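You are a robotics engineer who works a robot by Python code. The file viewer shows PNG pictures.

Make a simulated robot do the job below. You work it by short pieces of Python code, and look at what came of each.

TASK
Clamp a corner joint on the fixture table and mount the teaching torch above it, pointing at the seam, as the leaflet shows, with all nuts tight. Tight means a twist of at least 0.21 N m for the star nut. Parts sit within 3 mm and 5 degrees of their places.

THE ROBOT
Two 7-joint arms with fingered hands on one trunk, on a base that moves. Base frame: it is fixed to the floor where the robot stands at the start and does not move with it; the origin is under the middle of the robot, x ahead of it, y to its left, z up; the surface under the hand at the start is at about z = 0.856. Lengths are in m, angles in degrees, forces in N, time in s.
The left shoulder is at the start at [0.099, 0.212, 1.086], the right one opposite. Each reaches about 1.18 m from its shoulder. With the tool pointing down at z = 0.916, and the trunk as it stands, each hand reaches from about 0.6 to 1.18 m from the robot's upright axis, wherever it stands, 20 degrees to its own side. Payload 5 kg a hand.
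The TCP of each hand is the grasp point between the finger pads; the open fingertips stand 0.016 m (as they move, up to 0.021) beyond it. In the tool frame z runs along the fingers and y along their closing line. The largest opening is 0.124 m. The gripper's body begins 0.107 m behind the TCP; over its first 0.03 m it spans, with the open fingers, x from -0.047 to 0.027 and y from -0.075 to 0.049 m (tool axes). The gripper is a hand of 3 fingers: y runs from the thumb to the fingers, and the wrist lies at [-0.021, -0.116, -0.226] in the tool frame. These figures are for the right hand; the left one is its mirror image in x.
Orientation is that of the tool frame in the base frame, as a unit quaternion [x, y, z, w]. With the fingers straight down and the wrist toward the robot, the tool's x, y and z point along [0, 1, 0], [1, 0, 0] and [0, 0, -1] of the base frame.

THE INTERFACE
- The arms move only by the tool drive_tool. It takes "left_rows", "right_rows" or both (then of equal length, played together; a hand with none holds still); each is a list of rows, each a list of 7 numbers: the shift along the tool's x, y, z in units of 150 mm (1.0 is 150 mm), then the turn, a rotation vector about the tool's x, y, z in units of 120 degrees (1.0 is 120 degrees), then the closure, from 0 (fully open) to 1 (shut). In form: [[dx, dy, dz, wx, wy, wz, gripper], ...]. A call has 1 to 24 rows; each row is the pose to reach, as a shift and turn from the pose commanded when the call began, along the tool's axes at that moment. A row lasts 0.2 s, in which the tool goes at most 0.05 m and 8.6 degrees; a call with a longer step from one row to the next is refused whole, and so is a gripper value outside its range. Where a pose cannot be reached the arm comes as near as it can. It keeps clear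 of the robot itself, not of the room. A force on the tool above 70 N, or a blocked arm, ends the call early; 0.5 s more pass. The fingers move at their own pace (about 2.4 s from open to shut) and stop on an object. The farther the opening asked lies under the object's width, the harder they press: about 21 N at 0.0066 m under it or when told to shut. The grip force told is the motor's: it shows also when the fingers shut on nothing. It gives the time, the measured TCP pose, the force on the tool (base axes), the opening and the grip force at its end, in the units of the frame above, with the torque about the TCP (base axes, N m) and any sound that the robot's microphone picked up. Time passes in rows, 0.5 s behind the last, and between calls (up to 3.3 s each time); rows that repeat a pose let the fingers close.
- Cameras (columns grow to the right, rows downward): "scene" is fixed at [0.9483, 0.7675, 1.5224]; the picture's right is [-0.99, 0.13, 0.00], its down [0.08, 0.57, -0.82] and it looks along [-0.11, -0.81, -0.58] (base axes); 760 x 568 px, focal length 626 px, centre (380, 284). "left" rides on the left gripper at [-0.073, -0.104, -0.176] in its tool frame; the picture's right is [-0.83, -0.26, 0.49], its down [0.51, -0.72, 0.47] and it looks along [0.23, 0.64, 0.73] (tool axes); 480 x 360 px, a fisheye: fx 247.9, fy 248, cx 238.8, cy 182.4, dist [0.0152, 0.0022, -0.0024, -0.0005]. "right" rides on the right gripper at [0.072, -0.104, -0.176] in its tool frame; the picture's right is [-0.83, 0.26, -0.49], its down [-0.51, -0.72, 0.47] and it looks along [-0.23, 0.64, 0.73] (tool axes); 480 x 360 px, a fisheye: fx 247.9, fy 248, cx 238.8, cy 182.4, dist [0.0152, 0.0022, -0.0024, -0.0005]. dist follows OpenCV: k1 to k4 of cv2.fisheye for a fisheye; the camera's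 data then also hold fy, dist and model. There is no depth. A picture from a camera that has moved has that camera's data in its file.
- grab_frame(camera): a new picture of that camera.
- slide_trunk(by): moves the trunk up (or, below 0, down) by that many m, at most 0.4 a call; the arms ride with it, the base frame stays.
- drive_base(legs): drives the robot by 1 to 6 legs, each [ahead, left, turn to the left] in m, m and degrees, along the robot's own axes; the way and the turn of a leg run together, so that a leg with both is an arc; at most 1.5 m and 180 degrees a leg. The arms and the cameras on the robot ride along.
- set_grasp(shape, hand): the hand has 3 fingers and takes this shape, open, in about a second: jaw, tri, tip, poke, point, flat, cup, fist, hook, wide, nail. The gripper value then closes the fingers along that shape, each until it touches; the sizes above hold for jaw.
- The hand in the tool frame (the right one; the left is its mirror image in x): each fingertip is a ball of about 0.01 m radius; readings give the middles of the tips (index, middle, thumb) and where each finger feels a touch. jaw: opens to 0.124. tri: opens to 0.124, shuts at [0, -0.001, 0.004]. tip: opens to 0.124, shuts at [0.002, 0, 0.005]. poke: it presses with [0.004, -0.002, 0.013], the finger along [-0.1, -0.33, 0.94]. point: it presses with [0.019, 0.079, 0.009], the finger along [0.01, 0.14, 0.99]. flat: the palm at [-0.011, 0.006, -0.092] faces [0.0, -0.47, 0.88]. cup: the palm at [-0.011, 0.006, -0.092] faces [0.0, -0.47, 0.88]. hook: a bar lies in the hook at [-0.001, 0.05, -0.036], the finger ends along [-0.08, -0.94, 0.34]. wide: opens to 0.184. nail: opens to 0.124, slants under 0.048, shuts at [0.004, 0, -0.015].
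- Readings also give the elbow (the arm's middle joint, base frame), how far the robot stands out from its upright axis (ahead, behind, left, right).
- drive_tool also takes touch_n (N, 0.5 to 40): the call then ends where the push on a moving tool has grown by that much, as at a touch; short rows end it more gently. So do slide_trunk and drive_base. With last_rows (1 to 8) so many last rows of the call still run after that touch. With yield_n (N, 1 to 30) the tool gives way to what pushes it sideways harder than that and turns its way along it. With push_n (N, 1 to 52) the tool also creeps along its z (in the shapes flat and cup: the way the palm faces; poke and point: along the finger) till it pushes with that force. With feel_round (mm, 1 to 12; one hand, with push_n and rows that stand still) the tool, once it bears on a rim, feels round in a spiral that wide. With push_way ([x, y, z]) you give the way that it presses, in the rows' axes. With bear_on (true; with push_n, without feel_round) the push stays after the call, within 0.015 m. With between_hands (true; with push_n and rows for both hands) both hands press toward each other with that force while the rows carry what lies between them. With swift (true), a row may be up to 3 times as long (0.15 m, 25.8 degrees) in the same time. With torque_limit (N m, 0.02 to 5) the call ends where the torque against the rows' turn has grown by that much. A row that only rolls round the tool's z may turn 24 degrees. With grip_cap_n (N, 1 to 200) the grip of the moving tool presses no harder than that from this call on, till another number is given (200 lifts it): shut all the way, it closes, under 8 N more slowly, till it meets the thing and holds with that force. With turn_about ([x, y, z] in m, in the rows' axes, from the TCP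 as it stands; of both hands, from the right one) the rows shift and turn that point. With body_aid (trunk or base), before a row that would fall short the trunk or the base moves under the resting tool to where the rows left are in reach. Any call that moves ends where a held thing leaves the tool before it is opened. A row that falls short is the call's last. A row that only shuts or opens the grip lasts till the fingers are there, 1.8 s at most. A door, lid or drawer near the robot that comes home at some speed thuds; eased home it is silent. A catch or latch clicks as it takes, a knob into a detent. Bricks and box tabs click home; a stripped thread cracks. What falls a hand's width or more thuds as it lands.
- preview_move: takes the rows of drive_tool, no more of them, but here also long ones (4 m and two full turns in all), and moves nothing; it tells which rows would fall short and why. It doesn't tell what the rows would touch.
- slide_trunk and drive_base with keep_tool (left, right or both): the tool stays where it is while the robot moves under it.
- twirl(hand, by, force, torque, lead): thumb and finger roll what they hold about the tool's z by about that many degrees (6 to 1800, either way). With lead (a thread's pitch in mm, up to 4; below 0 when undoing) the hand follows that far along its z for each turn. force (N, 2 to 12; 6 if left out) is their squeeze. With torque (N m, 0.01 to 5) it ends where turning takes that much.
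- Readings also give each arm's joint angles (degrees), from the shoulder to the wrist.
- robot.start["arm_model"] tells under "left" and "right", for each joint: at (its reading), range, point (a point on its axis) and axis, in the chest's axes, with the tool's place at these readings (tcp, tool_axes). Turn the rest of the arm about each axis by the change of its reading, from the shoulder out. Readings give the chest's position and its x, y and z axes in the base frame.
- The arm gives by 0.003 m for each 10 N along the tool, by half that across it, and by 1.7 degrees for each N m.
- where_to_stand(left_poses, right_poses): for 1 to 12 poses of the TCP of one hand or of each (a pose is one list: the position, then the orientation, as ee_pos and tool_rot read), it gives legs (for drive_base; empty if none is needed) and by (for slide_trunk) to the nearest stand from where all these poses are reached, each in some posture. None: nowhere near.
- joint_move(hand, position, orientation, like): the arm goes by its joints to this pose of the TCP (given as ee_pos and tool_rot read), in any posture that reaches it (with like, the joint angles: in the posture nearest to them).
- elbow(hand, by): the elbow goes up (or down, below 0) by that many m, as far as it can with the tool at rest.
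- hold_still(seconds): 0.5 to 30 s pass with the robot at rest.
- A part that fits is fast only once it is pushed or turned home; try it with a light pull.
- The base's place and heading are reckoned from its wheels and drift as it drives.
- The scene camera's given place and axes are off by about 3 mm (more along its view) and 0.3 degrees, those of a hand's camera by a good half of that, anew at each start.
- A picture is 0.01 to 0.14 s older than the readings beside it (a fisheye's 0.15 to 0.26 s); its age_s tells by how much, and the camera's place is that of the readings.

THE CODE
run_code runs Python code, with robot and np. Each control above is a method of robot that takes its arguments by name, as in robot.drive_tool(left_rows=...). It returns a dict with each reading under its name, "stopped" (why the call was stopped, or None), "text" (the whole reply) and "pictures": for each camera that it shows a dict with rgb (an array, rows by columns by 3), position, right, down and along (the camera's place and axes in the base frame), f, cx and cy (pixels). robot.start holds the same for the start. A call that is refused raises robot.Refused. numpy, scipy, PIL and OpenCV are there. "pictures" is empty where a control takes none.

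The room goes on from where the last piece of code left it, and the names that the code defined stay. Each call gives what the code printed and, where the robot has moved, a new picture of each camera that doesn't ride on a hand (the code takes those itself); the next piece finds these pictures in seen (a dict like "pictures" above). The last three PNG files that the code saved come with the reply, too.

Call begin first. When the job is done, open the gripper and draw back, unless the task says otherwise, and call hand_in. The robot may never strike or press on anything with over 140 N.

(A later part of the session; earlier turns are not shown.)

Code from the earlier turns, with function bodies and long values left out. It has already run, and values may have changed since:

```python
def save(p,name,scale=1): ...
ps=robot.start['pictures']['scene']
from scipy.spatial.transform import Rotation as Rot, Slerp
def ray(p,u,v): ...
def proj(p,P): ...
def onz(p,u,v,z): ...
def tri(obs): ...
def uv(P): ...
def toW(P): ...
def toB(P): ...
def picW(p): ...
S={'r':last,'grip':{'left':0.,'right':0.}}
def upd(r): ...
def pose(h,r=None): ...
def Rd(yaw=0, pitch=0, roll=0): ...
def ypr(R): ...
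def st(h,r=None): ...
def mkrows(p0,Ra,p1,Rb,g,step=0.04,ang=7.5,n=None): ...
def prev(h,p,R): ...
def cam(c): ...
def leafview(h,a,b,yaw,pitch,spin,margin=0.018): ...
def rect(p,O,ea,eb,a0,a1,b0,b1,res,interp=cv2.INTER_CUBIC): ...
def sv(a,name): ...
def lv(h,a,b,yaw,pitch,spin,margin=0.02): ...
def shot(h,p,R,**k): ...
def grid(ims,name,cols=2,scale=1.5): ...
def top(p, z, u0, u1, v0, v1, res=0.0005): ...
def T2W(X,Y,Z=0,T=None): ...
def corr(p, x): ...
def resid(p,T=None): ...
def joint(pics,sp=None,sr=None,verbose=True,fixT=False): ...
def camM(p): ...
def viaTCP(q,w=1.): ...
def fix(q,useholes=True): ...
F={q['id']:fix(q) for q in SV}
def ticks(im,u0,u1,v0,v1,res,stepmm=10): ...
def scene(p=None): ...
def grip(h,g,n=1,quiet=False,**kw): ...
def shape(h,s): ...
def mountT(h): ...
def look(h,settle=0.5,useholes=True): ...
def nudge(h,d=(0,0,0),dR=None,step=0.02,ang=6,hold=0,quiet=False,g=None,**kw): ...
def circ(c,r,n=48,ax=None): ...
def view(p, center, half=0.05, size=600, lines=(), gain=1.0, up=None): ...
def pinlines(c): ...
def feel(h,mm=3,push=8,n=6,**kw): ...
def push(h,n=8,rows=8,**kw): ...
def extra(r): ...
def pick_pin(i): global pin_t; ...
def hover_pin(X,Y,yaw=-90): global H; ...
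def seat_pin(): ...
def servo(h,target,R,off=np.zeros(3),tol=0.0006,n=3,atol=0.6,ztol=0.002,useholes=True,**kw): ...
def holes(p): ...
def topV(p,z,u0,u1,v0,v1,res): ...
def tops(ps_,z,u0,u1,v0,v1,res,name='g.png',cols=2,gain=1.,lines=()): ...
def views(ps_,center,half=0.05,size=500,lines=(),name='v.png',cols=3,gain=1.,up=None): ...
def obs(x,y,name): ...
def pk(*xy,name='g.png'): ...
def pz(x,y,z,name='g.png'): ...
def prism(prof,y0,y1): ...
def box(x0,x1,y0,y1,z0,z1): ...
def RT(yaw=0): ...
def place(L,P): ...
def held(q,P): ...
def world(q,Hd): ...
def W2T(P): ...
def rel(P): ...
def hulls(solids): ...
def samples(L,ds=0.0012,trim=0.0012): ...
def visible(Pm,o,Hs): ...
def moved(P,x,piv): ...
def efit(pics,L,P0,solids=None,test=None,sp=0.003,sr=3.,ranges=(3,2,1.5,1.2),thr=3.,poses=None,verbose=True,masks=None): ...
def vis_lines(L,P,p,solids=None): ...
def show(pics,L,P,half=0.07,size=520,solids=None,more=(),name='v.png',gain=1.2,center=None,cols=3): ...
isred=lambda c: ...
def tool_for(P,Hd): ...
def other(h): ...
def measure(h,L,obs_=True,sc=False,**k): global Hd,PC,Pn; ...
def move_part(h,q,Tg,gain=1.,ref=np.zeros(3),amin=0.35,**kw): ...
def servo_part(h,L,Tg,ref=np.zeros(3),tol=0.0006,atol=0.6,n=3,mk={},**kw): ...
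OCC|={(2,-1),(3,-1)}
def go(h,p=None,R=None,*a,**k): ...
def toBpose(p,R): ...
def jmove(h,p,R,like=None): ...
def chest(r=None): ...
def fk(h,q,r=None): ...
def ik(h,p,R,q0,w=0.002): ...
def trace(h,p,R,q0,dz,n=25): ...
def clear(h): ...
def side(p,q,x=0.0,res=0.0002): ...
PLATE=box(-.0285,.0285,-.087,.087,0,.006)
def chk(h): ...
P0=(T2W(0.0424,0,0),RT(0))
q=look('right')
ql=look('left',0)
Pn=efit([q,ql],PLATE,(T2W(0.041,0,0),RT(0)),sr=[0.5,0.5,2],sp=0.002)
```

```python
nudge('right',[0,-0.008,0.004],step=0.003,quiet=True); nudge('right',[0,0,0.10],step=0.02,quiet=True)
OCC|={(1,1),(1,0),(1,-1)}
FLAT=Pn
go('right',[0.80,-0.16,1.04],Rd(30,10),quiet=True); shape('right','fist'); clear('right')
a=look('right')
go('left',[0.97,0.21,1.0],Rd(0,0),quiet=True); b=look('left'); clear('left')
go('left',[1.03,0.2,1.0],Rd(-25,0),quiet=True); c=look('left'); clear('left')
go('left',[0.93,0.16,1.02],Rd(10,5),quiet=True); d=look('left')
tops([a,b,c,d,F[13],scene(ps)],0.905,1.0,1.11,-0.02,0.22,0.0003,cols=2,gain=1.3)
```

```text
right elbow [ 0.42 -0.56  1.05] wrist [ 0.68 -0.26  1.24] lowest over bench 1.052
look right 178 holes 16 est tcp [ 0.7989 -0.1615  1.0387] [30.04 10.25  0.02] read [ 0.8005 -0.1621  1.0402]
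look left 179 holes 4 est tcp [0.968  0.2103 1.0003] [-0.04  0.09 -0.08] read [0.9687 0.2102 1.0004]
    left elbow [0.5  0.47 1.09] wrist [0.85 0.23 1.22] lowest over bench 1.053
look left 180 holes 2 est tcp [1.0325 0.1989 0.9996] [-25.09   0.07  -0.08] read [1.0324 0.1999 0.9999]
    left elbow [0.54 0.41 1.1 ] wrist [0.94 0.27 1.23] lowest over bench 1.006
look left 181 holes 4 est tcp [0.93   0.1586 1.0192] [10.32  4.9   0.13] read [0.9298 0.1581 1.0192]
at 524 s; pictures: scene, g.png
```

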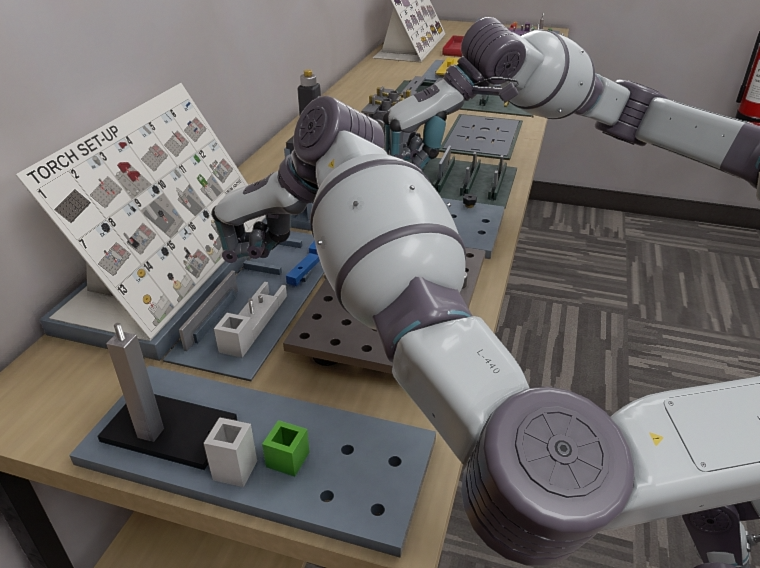

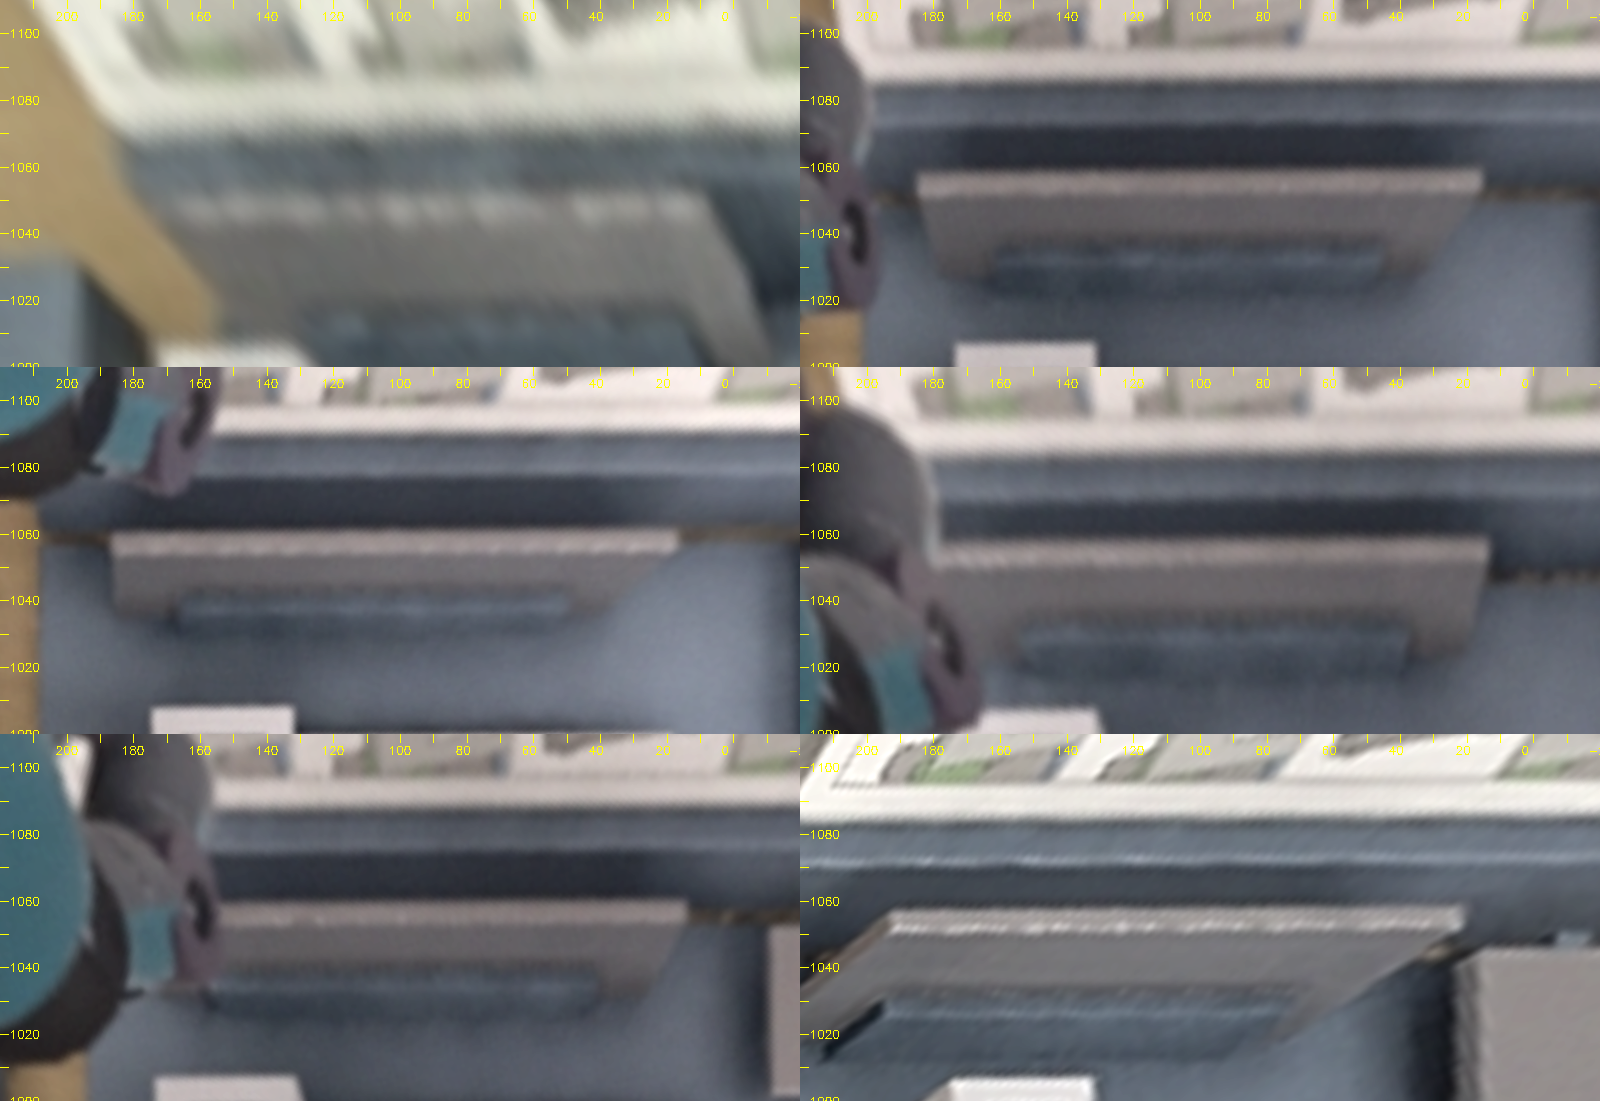

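```python
pk((1482,171),(678,531),(1489,538),(686,902),(1467,908),(703,192))
pk((1481,191),(677,552),(1488,561),(686,923),(1462,929))
pk((918,173),(112,535),(893,911))
pk((1424,278),(607,617),(1472,658),(642,997))
pk((938,281),(116,620))
WEB=box(-.003,.003,-.087,.087,0,.040)
Pw=(np.array([1.0622,0.1003,0.858]),RT(90))
pics=[F[179],F[180],F[181],F[13],scene(ps),F[178]]
top_only=lambda A:A[:,2]>0.878
Pw=efit(pics,WEB,Pw,sr=[3,0.3,2],sp=0.002,masks=[top_only]*6); print(Pw[0]); rel(Pw)
show(pics,WEB,Pw,half=0.1,size=530)
```

```text
[1.0632 0.0126 0.8989] miss mm [0.1, 1.0, 0.6, 0.4, 0.5, 1.5]
[1.058  0.0121 0.8975] miss mm [0.2, 0.6, 0.2, 0.3, 0.4]
[1.0625 0.186  0.899 ] miss mm [0.4, 0.7, 0.4]
[1.0601 0.0106 0.8508] miss mm [1.0, 1.0, 1.8, 2.3]
[1.0613 0.1869 0.8456] miss mm [0.3, 0.3]
efit n [326, 330, 313, 305, 341, 324] shift mm [ 0.2 -1.5 -2.1] rot [ 0.1 -0.7  0.1] sd [0.18 0.14 0.21] [0.2  0.28 0.14]
[1.0626 0.0988 0.8559]
   in table frame mm [-99.9 297.  -48.1] xyz deg [ 0.06 -0.73 90.05]
at 524 s; pictures: v.png
```

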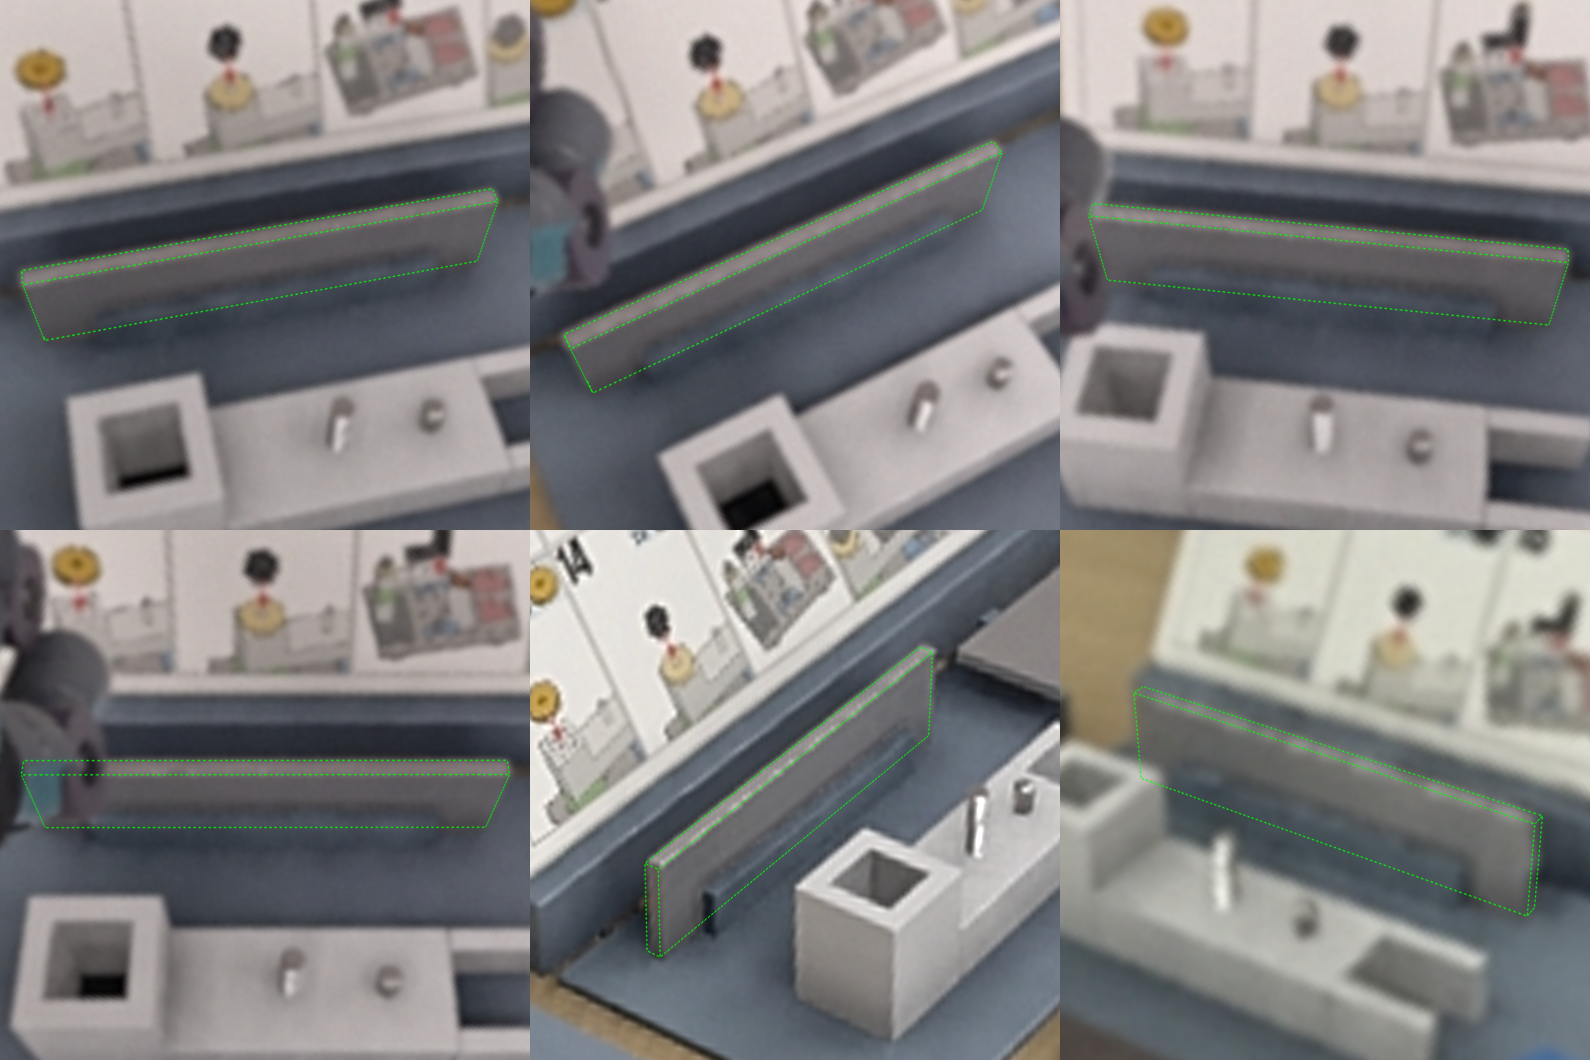

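```python
go('right',[0.86,-0.20,1.0],Rd(25,15),quiet=True)
shape('left','tri')
Rg=Rd(0.45,4)
go('left',[1.05,0.099,0.97],Rg,g=0.86,quiet=True,hold=4); clear('left')
q=servo('left',[1.0615,0.099,0.925],Rg,tol=0.001,touch_n=3,n=2)
Pw2=efit([q],WEB,Pw,sr=[0.3,0.3,0.5],sp=[0.002,0.002,0.0003],masks=[top_only]); print(Pw2[0])
qr=look('right',0); print(S['r']['left_fingertips'])
show([q,qr],WEB,Pw2,half=0.1,size=700)
```

```text
left elbow [0.56 0.36 1.1 ] wrist [0.92 0.12 1.19] lowest over bench 1.005
look left 182 holes 0 est tcp [1.0502 0.1013 0.9739] [ 0.29  4.   -0.19] read [1.0503 0.101  0.9732]
   err mm [ 11.3  -2.3 -48.9] ang 0.25
look left 183 holes 0 est tcp [1.0618 0.0985 0.9233] [ 0.32  3.95 -0.22] read [1.0619 0.0993 0.9238]
   err mm [-0.3  0.5  1.7] ang 0.26
efit n [218] shift mm [1.  0.7 0.2] rot [ 0.1 -0.1 -0.2] sd [0.2  0.17 0.27] [0.25 0.29 0.16]
[1.0637 0.0996 0.856 ]
look right 184 holes 8 est tcp [ 0.8585 -0.1993  0.998 ] [24.92 14.84 -0.23] read [ 0.8586 -0.1992  0.9978]
[[-0.0127, 0.0183, 0.0051], [0.012, 0.0176, 0.0047], [0.0001, -0.0179, 0.0035]]
at 533 s; pictures: scene, v.png
```

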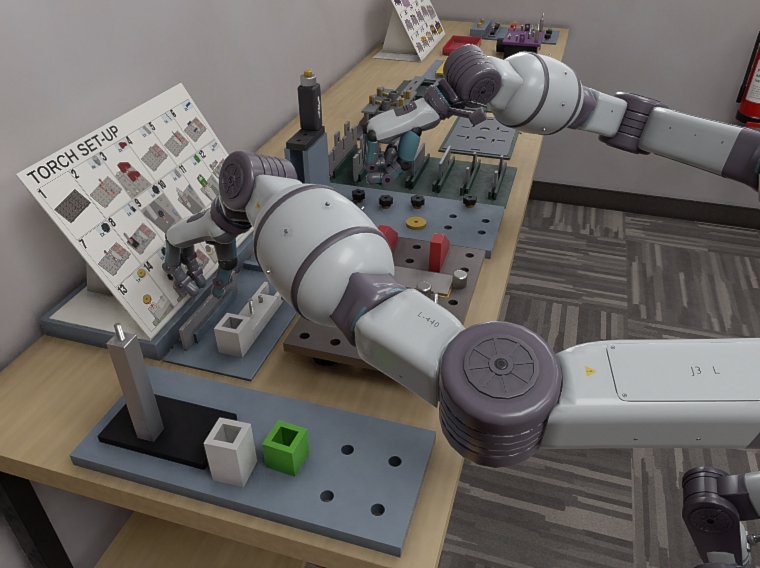

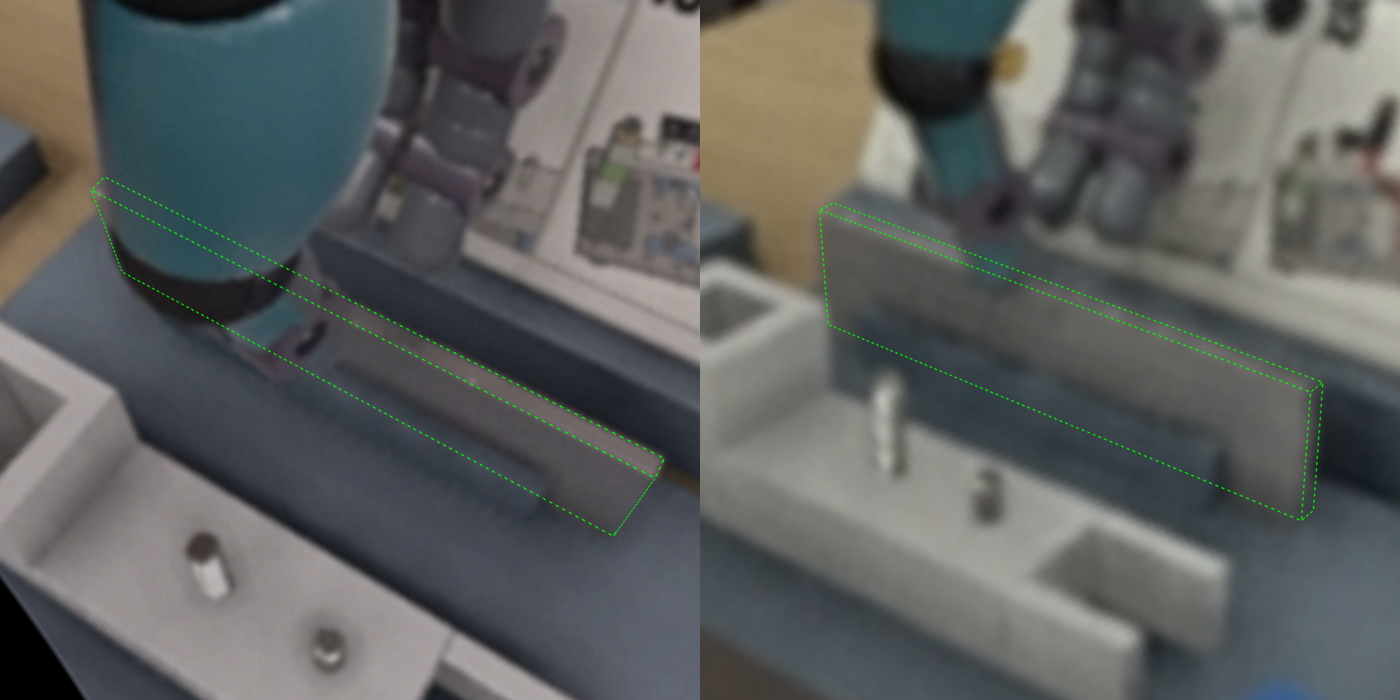

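```python
r=nudge('left',np.array([1.0622,0.0993,0.894])-q['ep'],step=0.002,touch_n=2.5)
q=look('left'); qr=look('right',0)
show([q,qr],WEB,Pw2,half=0.08,size=700)
```

```text
left t 536.8 p [1.0601 0.0975 0.8915] ypr [ 0.3  3.9 -0.2] F [-0.8  0.4 -0.1] T [0.02 0.03 0.04] w 0.0179 gf 0.1 elb [0.56 0.35 1.06] q [118.9, 21.0, -74.5, 59.1, 52.3, -65.4, 40.7]  
    ['left_touch: [-, [0.0112, 0.0455, 0.0002], -]']
look left 185 holes 0 est tcp [1.0608 0.0982 0.8918] [ 0.31  3.98 -0.18] read [1.0603 0.0974 0.8916]
look right 186 holes 8 est tcp [ 0.8585 -0.1993  0.9979] [24.89 14.85 -0.23] read [ 0.8585 -0.1992  0.9979]
at 537 s; pictures: scene, v.png
```

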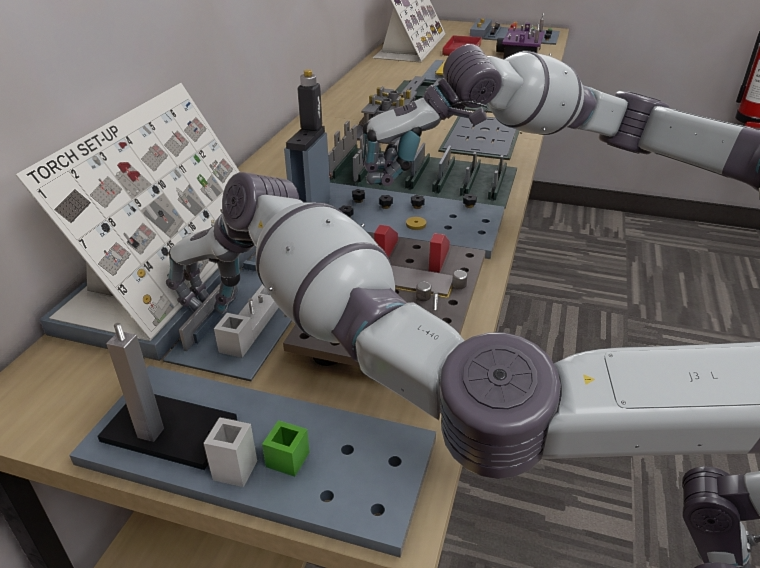

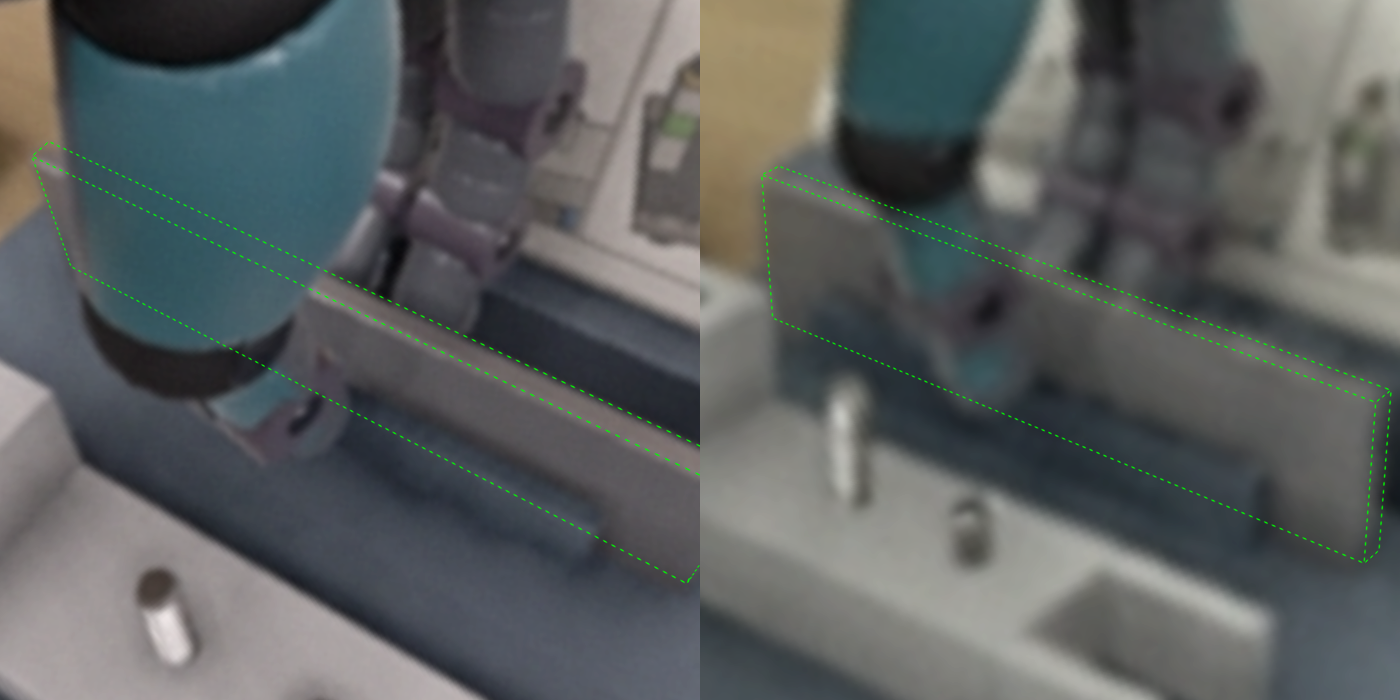

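```python
nudge('left',[0.0008,0.001,0.0025],quiet=True)
r=grip('left',1.0,4,grip_cap_n=24)
q1=look('left'); qr=look('right',0)
Pw3=efit([q1,qr],WEB,Pw2,sr=[0.5,3,1],sp=[0.002,0.001,0.0005],masks=[top_only]*2); rel(Pw3); Hd=held(q1,Pw3)
nudge('left',[0,0,0.022],step=0.003,touch_n=12)
q=measure('left',WEB,sr=[3,3,2],sp=0.002)
show(PC,WEB,Pn,half=0.1,size=700)
```

```text
left t 539.5 p [1.0614 0.1001 0.8949] ypr [ 0.1  3.9 -0.1] F [ 0.7  1.  -0.3] T [-0.03 -0.01 -0.04] w 0.0003 gf 21.2 elb [0.56 0.35 1.06] q [119.0, 21.1, -74.3, 59.0, 52.4, -65.5, 40.5]  
   tips [[-0.012, 0.0088, 0.0053], [0.0112, 0.0099, 0.0052], [-0.0019, -0.0113, 0.0028]] ['left_touch: [[-0.012, 0.0036, 0.0043], [0.0113, 0.003, 0.0047], [-0.001, -0.0038, 0.0044]]']
look left 187 holes 0 est tcp [1.0615 0.1001 0.8945] [ 0.21  4.02 -0.17] read [1.0614 0.1001 0.8949]
look right 188 holes 8 est tcp [ 0.8586 -0.1992  0.9979] [24.9  14.84 -0.24] read [ 0.8586 -0.1992  0.9978]
efit n [230, 273] shift mm [ 0.4 -0.5  0.2] rot [ 0.6 -4.4  0.8] sd [0.41 0.14 0.25] [0.23 1.16 0.15]
   in table frame mm [-100.3  299.9  -47.7] xyz deg [ 0.66 -5.25 90.65]
left t 542.0 p [1.0632 0.1002 0.915 ] ypr [ 0.3  3.9 -0.2] F [ 0.8 -0.2 -4. ] T [0.   0.   0.02] w 0.0 gf 20.7 elb [0.56 0.35 1.06] q [120.2, 20.8, -73.4, 58.6, 53.0, -66.9, 39.6]  
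    ['left_touch: [[-0.013, 0.003, 0.0044], [0.0108, 0.0014, 0.0055], [0.0001, -0.0033, 0.0042]]']
look left 189 holes 0 est tcp [1.0631 0.0999 0.9148] [ 0.3   3.96 -0.19] read [1.0632 0.1    0.9148]
look right 190 holes 8 est tcp [ 0.8589 -0.1992  0.9976] [24.9  14.83 -0.24] read [ 0.8589 -0.1992  0.9975]
efit n [367, 437] shift mm [-2.  -0.3 -1.2] rot [-0.5  9.2  0.7] sd [0.14 0.1  0.2 ] [0.16 0.2  0.13]
   in table frame mm [-99.7 296.3 -28.6] xyz deg [ 0.39  4.07 91.45]
at 543 s; pictures: scene, v.png
```

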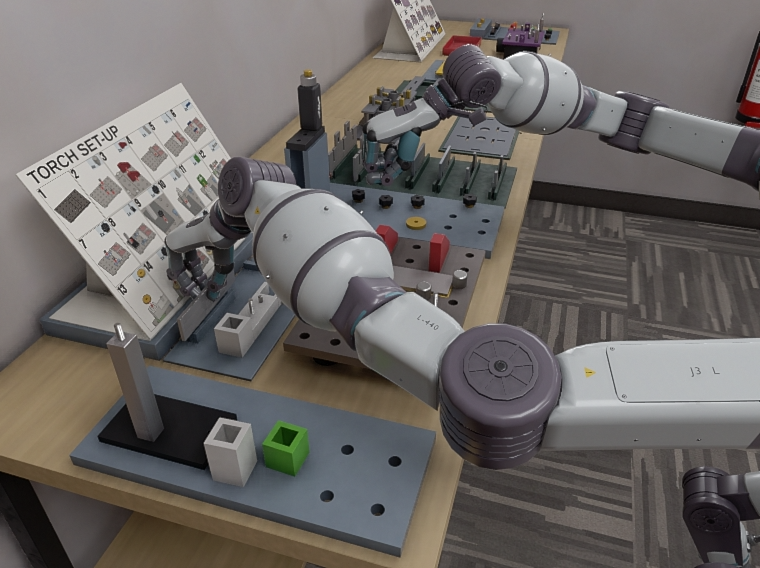

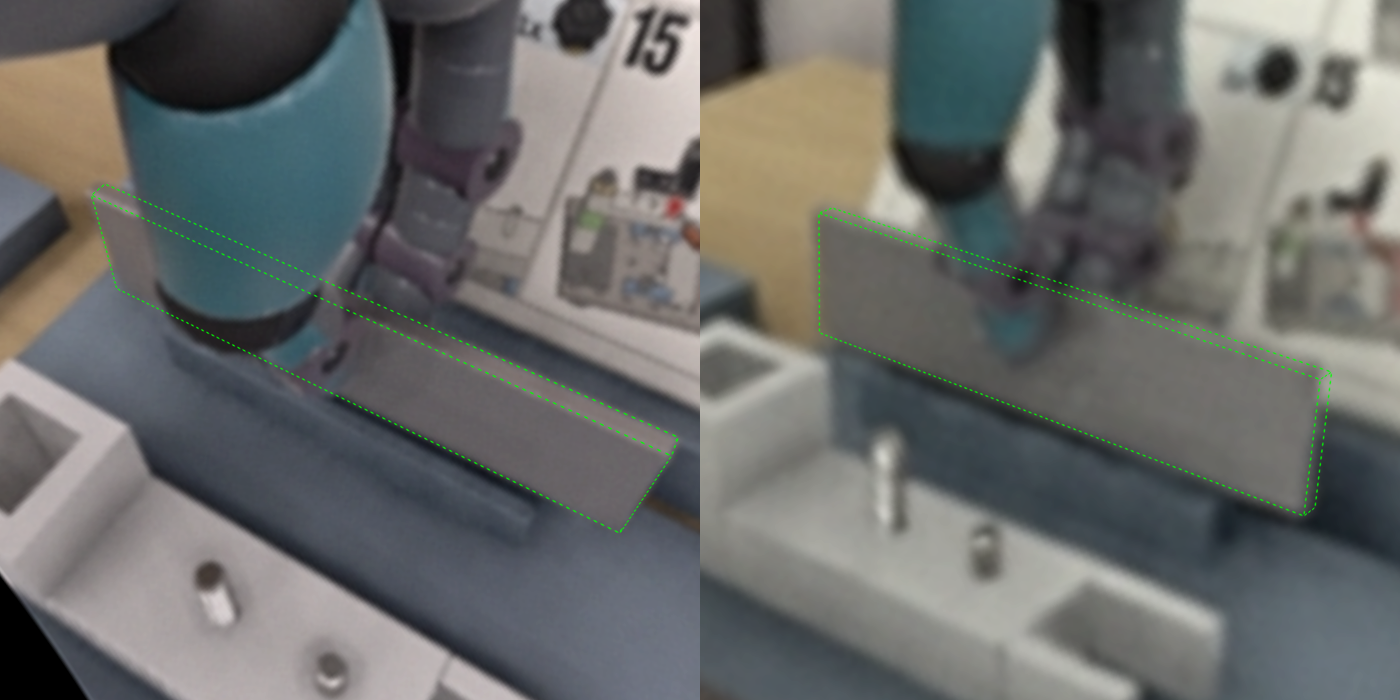

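```python
nudge('left',[-0.005,0,0.11],step=0.015,quiet=True); chk('left')
go('right',[0.70,-0.24,1.04],Rd(10,10),quiet=True); go('right',[0.62,-0.21,0.99],Rd(-5,15),quiet=True); clear('right')
Tg=(T2W(0.068,0,0.085),RT(0)); Hd=(Hd[0],Hd[1]); p,R=tool_for(Tg,Hd); print(p,ypr(R))
go('left',[0.86,0.04,1.03],pose('left')[1],step=0.02,quiet=True)
go('left',p,Rd(-90,0),step=0.015,ang=5); clear('left')
q=measure('left',WEB,sr=[4,4,2],sp=0.002)
show(PC,WEB,Pn,half=0.1,size=750)
```

```text
w 0.0 [[-0.0133, 0.0033, 0.004], [0.0107, 0.0017, 0.0052], [-0.0014, -0.0036, 0.0043]]
    right elbow [ 0.33 -0.63  1.05] wrist [ 0.45 -0.22  1.18] lowest over bench None
[ 0.7683 -0.0696  1.0283] [-91.1056   8.0362  -0.4707]
left t 554.6 p [ 0.7704 -0.0683  1.0272] ypr [-90.3   0.1  -0.3] F [ 0.3 -0.7 -3.9] T [-0.02 -0.01  0.01] w 0.0001 gf 20.7 elb [0.55 0.37 1.07] q [120.1, 23.0, -62.0, 84.4, 100.7, -83.0, -28.6]  
    ['left_touch: [[-0.014, 0.0028, 0.0049], [0.0128, 0.0022, 0.0046], [0.0006, -0.0024, 0.0038]]']
    left elbow [0.55 0.37 1.07] wrist [0.79 0.05 1.25] lowest over bench 0.979
look left 191 holes 1 est tcp [ 0.7704 -0.0692  1.0276] [-90.13  -0.    -0.44] read [ 0.7706 -0.0682  1.0274]
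look right 192 holes 12 est tcp [ 0.6205 -0.214   0.9913] [-5.06 15.16  0.08] read [ 0.6207 -0.213   0.9904]
efit n [372, 392] shift mm [0.2 1.1 2.4] rot [-2.3  1.2  0.4] sd [0.13 0.06 0.09] [0.15 0.09 0.05]
   in table frame mm [61.9  2.  86.7] xyz deg [-1.03  5.77  1.22]
at 555 s; pictures: scene, v.png
```

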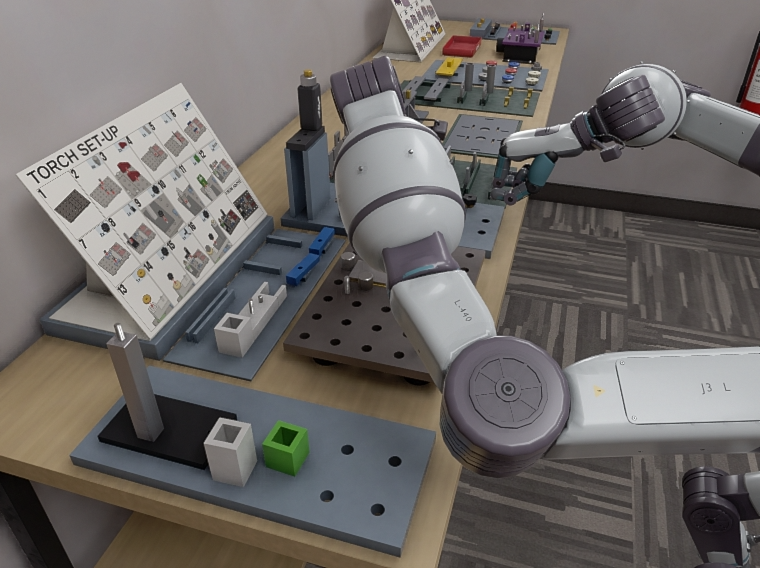

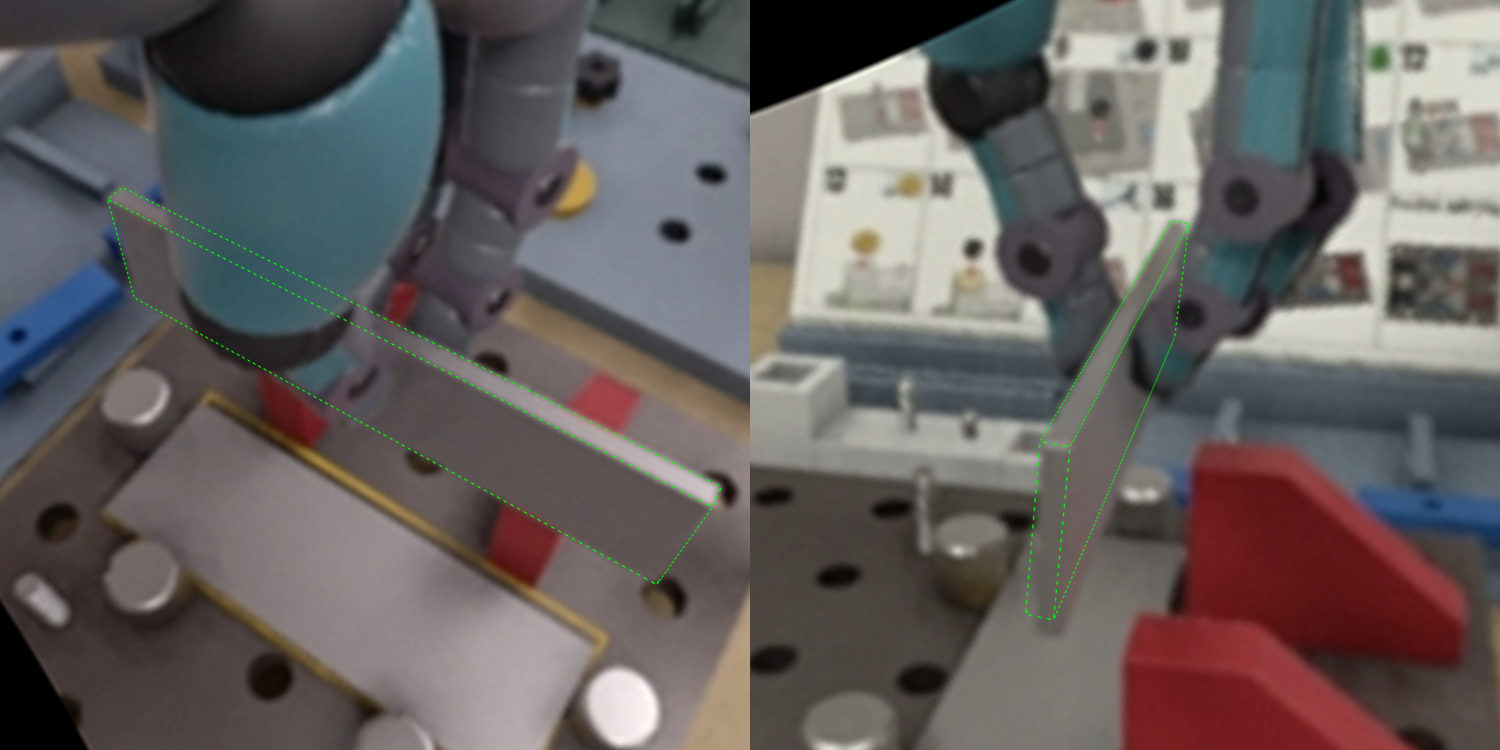

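```python
a=pk((714,505),(1043,441),name='v.png'); b=pk((657,584),(1036,628),name='v.png'); print(np.linalg.norm(a-b),W2T(a),W2T(b))
for hh in(0.044,):
    WEB=box(-.003,.003,-.087,.087,0,hh)
    P0=(Pn[0]+[0,-0.0015,-0.004],Rot.from_rotvec(RT().apply([0,-np.radians(3),0]))*Pn[1])
    P1=efit(PC,WEB,P0,sr=3,sp=0.002); rel(P1)
Pn=P1; Hd=held(q,Pn)
show(PC,WEB,Pn,half=0.1,size=750)
```

```text
[ 0.6825 -0.0694  1.0324] miss mm [0.1, 0.1]
[ 0.6816 -0.0668  0.9893] miss mm [0.4, 0.4]
0.04320386930492992 [ 0.0656 -0.0844  0.1284] [ 0.0629 -0.0853  0.0853]
efit n [377, 504] shift mm [ 0.1 -0.2  0.1] rot [ 0.3 -0.2  0.2] sd [0.15 0.05 0.09] [0.11 0.08 0.05]
   in table frame mm [63.4  2.2 82.8] xyz deg [-0.91  3.03  1.4 ]
at 555 s; pictures: v.png
```

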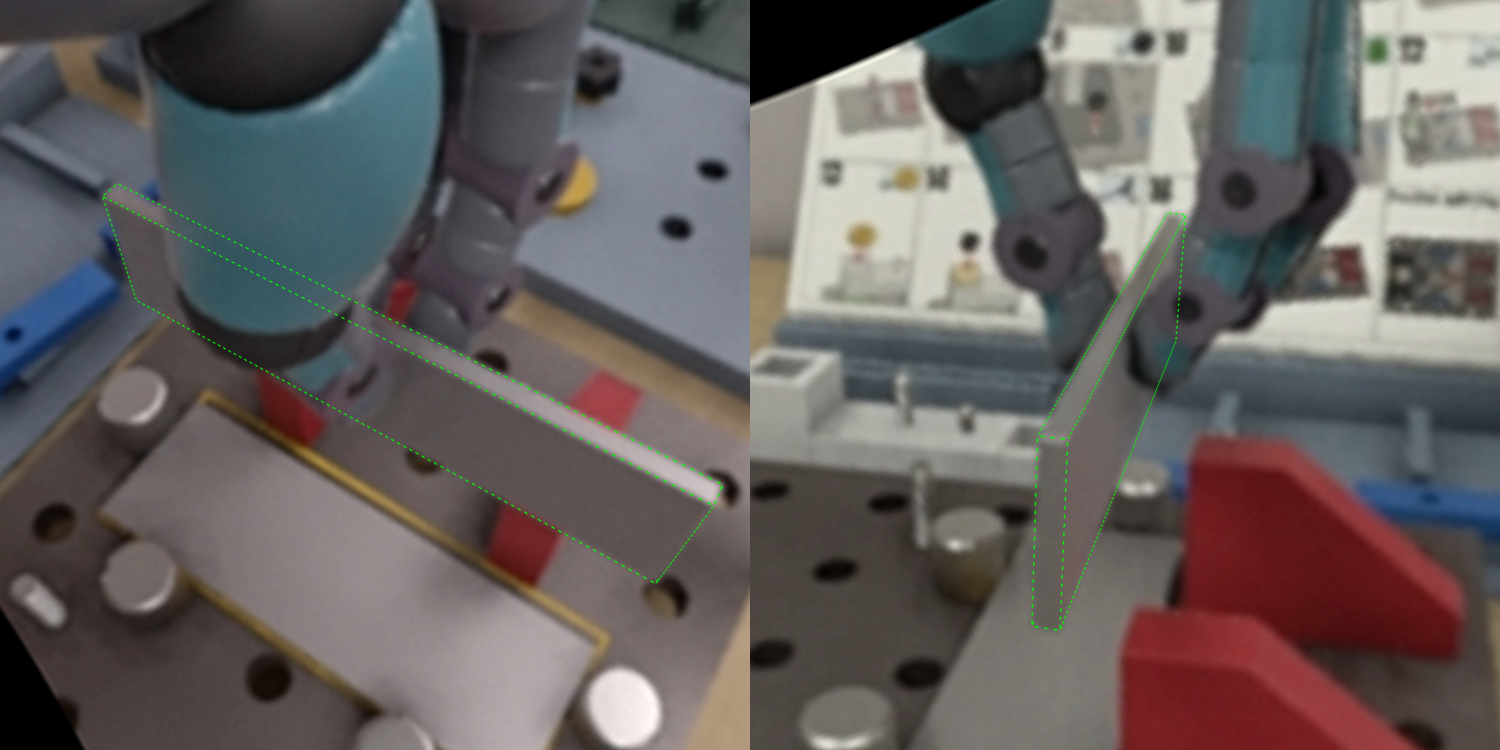

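```python
Tg=(T2W(0.067,0,0.066),RT(0)); move_part('left',q,Tg,step=0.008,touch_n=4)
q=measure('left',WEB,sr=2,sp=0.002)
Tg=(T2W(0.069,0,0.011),RT(0)*Rot.from_euler('y',-0.5,degrees=True)); move_part('left',q,Tg,step=0.006,touch_n=4)
q=servo_part('left',WEB,Tg,mk=dict(sr=2,sp=0.002),touch_n=4,tol=0.001,atol=0.7,n=2)
r=nudge('left',[0,-0.007,0],step=0.0007,touch_n=2.5)
q=measure('left',WEB,sr=2,sp=0.002)
show(PC,WEB,Pn,half=0.1,size=750)
```

```text
look left 193 holes 2 est tcp [ 0.7659 -0.0696  1.0112] [-91.71   2.85   0.55] read [ 0.7655 -0.0687  1.0106]
look right 194 holes 12 est tcp [ 0.6205 -0.2141  0.9913] [-5.07 15.16  0.1 ] read [ 0.6208 -0.213   0.9904]
efit n [359, 478] shift mm [ 0.9 -0.3 -0.5] rot [ 0.2 -0.  -0.3] sd [0.16 0.05 0.08] [0.11 0.08 0.05]
   in table frame mm [66.1 -0.7 65.8] xyz deg [ 0.02  0.36 -0.47]
look left 195 holes 0 est tcp [ 0.767  -0.0713  0.9562] [-91.17   3.31   0.7 ] read [ 0.7676 -0.0714  0.9563]
look right 196 holes 12 est tcp [ 0.6206 -0.2141  0.9913] [-5.04 15.18  0.1 ] read [ 0.6208 -0.213   0.9904]
efit n [360, 436] shift mm [-0.8  0.3  0.5] rot [-0.2 -0.2  0.1] sd [0.11 0.06 0.09] [0.12 0.09 0.05]
   in table frame mm [67.9 -0.2 11.3] xyz deg [ 0.35 -0.3   0.15]
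   err [ 0.2 -1.1 -0.3] 0.43
look left 197 holes 0 est tcp [ 0.7668 -0.0711  0.9552] [-91.18   3.39   0.16] read [ 0.7675 -0.0715  0.956 ]
look right 198 holes 12 est tcp [ 0.6206 -0.2141  0.9912] [-5.06 15.17  0.1 ] read [ 0.6207 -0.213   0.9904]
efit n [363, 439] shift mm [-0.  -0.1 -0. ] rot [-0.2 -0.  -0. ] sd [0.1  0.06 0.09] [0.13 0.09 0.05]
   in table frame mm [67.9 -0.8 10.2] xyz deg [-0.19 -0.53  0.11]
   err [ 0.8 -1.1  0.8] 0.22
look left 199 holes 0 est tcp [ 0.7671 -0.0728  0.9558] [-91.2    3.37   0.14] read [ 0.768  -0.0726  0.9555]
look right 200 holes 12 est tcp [ 0.6206 -0.2142  0.9912] [-5.05 15.18  0.12] read [ 0.6208 -0.213   0.9904]
efit n [347, 445] shift mm [0.4 0.7 0.6] rot [-0.3 -0.4 -0.6] sd [0.11 0.06 0.09] [0.12 0.09 0.05]
   in table frame mm [68.9  0.  11.4] xyz deg [ 0.15 -0.84 -0.55]
   err [-0.  -0.1 -0.4] 0.66
left t 564.2 p [ 0.7671 -0.077   0.9565] ypr [-91.1   3.4   0.2] F [ 0.1  1.6 -4.2] T [0.04 0.02 0.03] w 0.0001 gf 21.2 elb [0.54 0.38 1.01] q [113.5, 24.6, -62.2, 87.6, 98.3, -77.1, -31.5] STOP: stopped in row 10 (left hand): the force on the tool changed by as much as was asked; the commanded pose now lies on the row's line, as far along as the tool got
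    ['left_touch: [[-0.0121, 0.0014, 0.0045], [0.0108, 0.0013, 0.0038], [0.0004, -0.0036, 0.0044]]']
look left 201 holes 0 est tcp [ 0.767  -0.0769  0.9568] [-91.14   3.35   0.2 ] read [ 0.7667 -0.077   0.9567]
look right 202 holes 12 est tcp [ 0.6204 -0.2141  0.9914] [-5.05 15.18  0.11] read [ 0.6209 -0.2129  0.9903]
efit n [374, 455] shift mm [-0.3 -0.4 -1.4] rot [ 0.6 -0.4  0.7] sd [0.11 0.06 0.1 ] [0.11 0.1  0.05]
   in table frame mm [73.2 -0.2 11. ] xyz deg [ 0.57 -0.2   0.17]
at 565 s; pictures: scene, v.png
```

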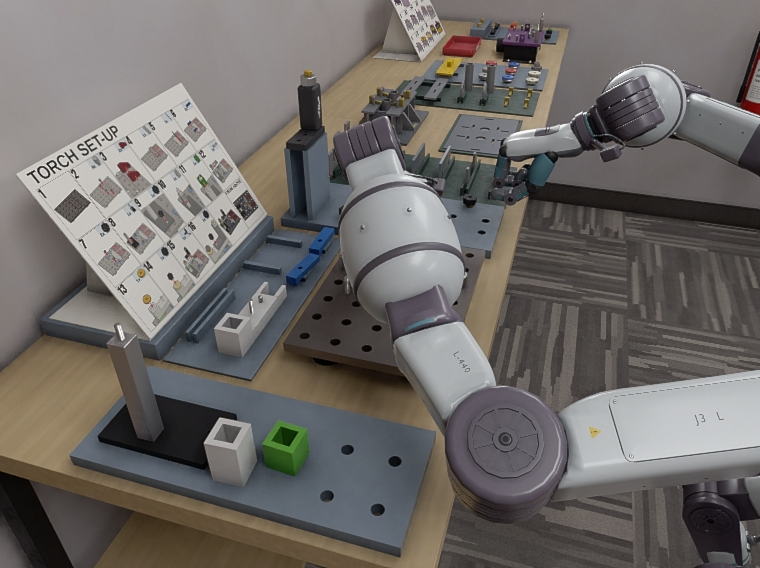

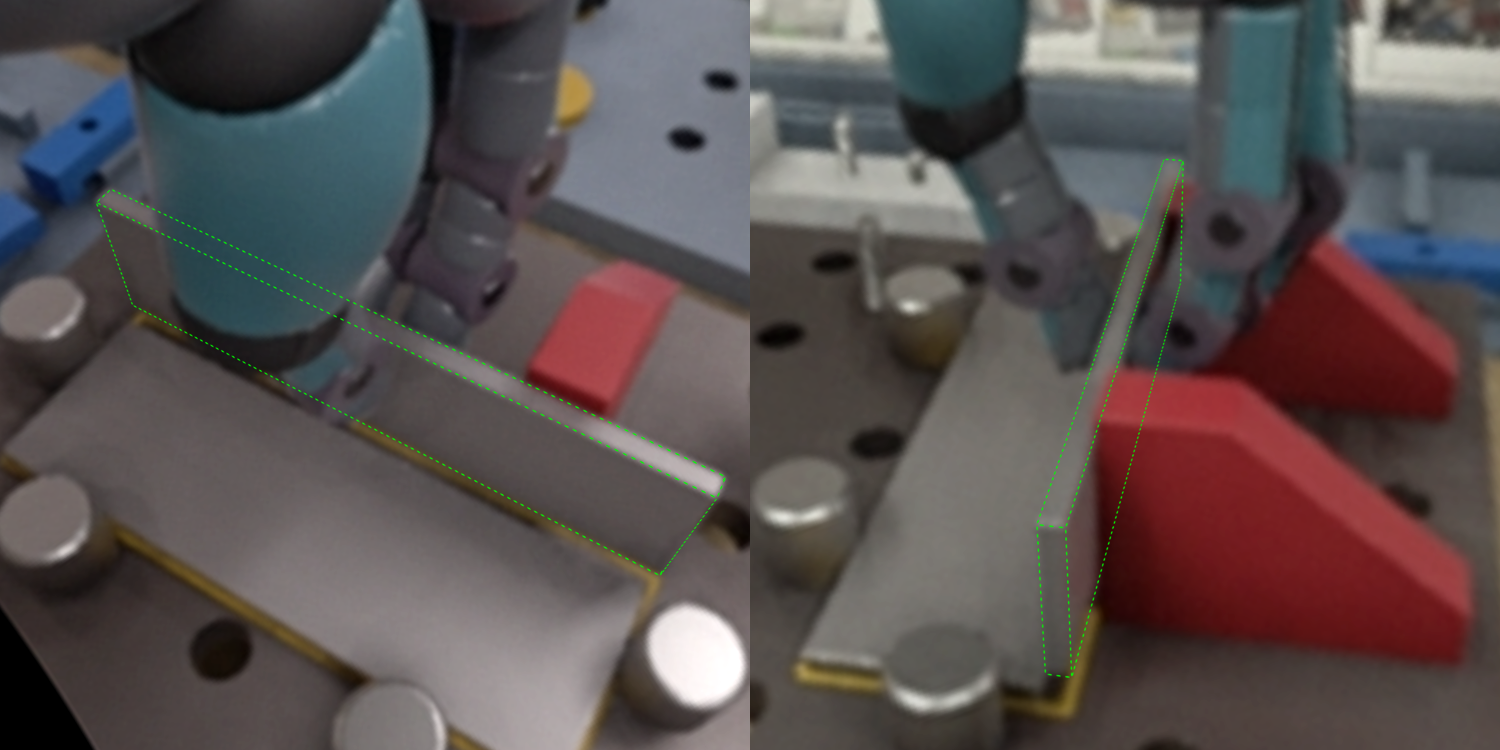

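```python
r=nudge('left',[0,0,-0.015],step=0.001,touch_n=7)
q=measure('left',WEB,sr=2,sp=0.002)
show(PC,WEB,Pn,half=0.1,size=750)
```

```text
left t 568.2 p [ 0.7676 -0.0768  0.9445] ypr [-91.1   3.6   0.3] F [-1.1  2.5  2. ] T [ 0.03 -0.03  0.05] w 0.0001 gf 20.8 elb [0.54 0.38 1.01] q [112.5, 24.6, -62.3, 87.8, 97.6, -76.6, -32.0]  
    ['left_touch: [[-0.0119, 0.0025, 0.004], [0.0133, 0.0007, 0.0047], [0.0003, -0.0036, 0.0048]]']
look left 203 holes 0 est tcp [ 0.7674 -0.0771  0.9438] [-91.1    3.37   0.33] read [ 0.7676 -0.0768  0.9444]
look right 204 holes 12 est tcp [ 0.6199 -0.2136  0.9918] [-5.05 15.24  0.04] read [ 0.6203 -0.2126  0.9907]
efit n [374, 367] shift mm [0.6 0.2 0.5] rot [-0.9  0.4 -0.1] sd [0.11 0.07 0.11] [0.11 0.1  0.06]
   in table frame mm [73.6  0.8 -1.5] xyz deg [ 0.32 -1.12  0.13]
at 569 s; pictures: scene, v.png
```

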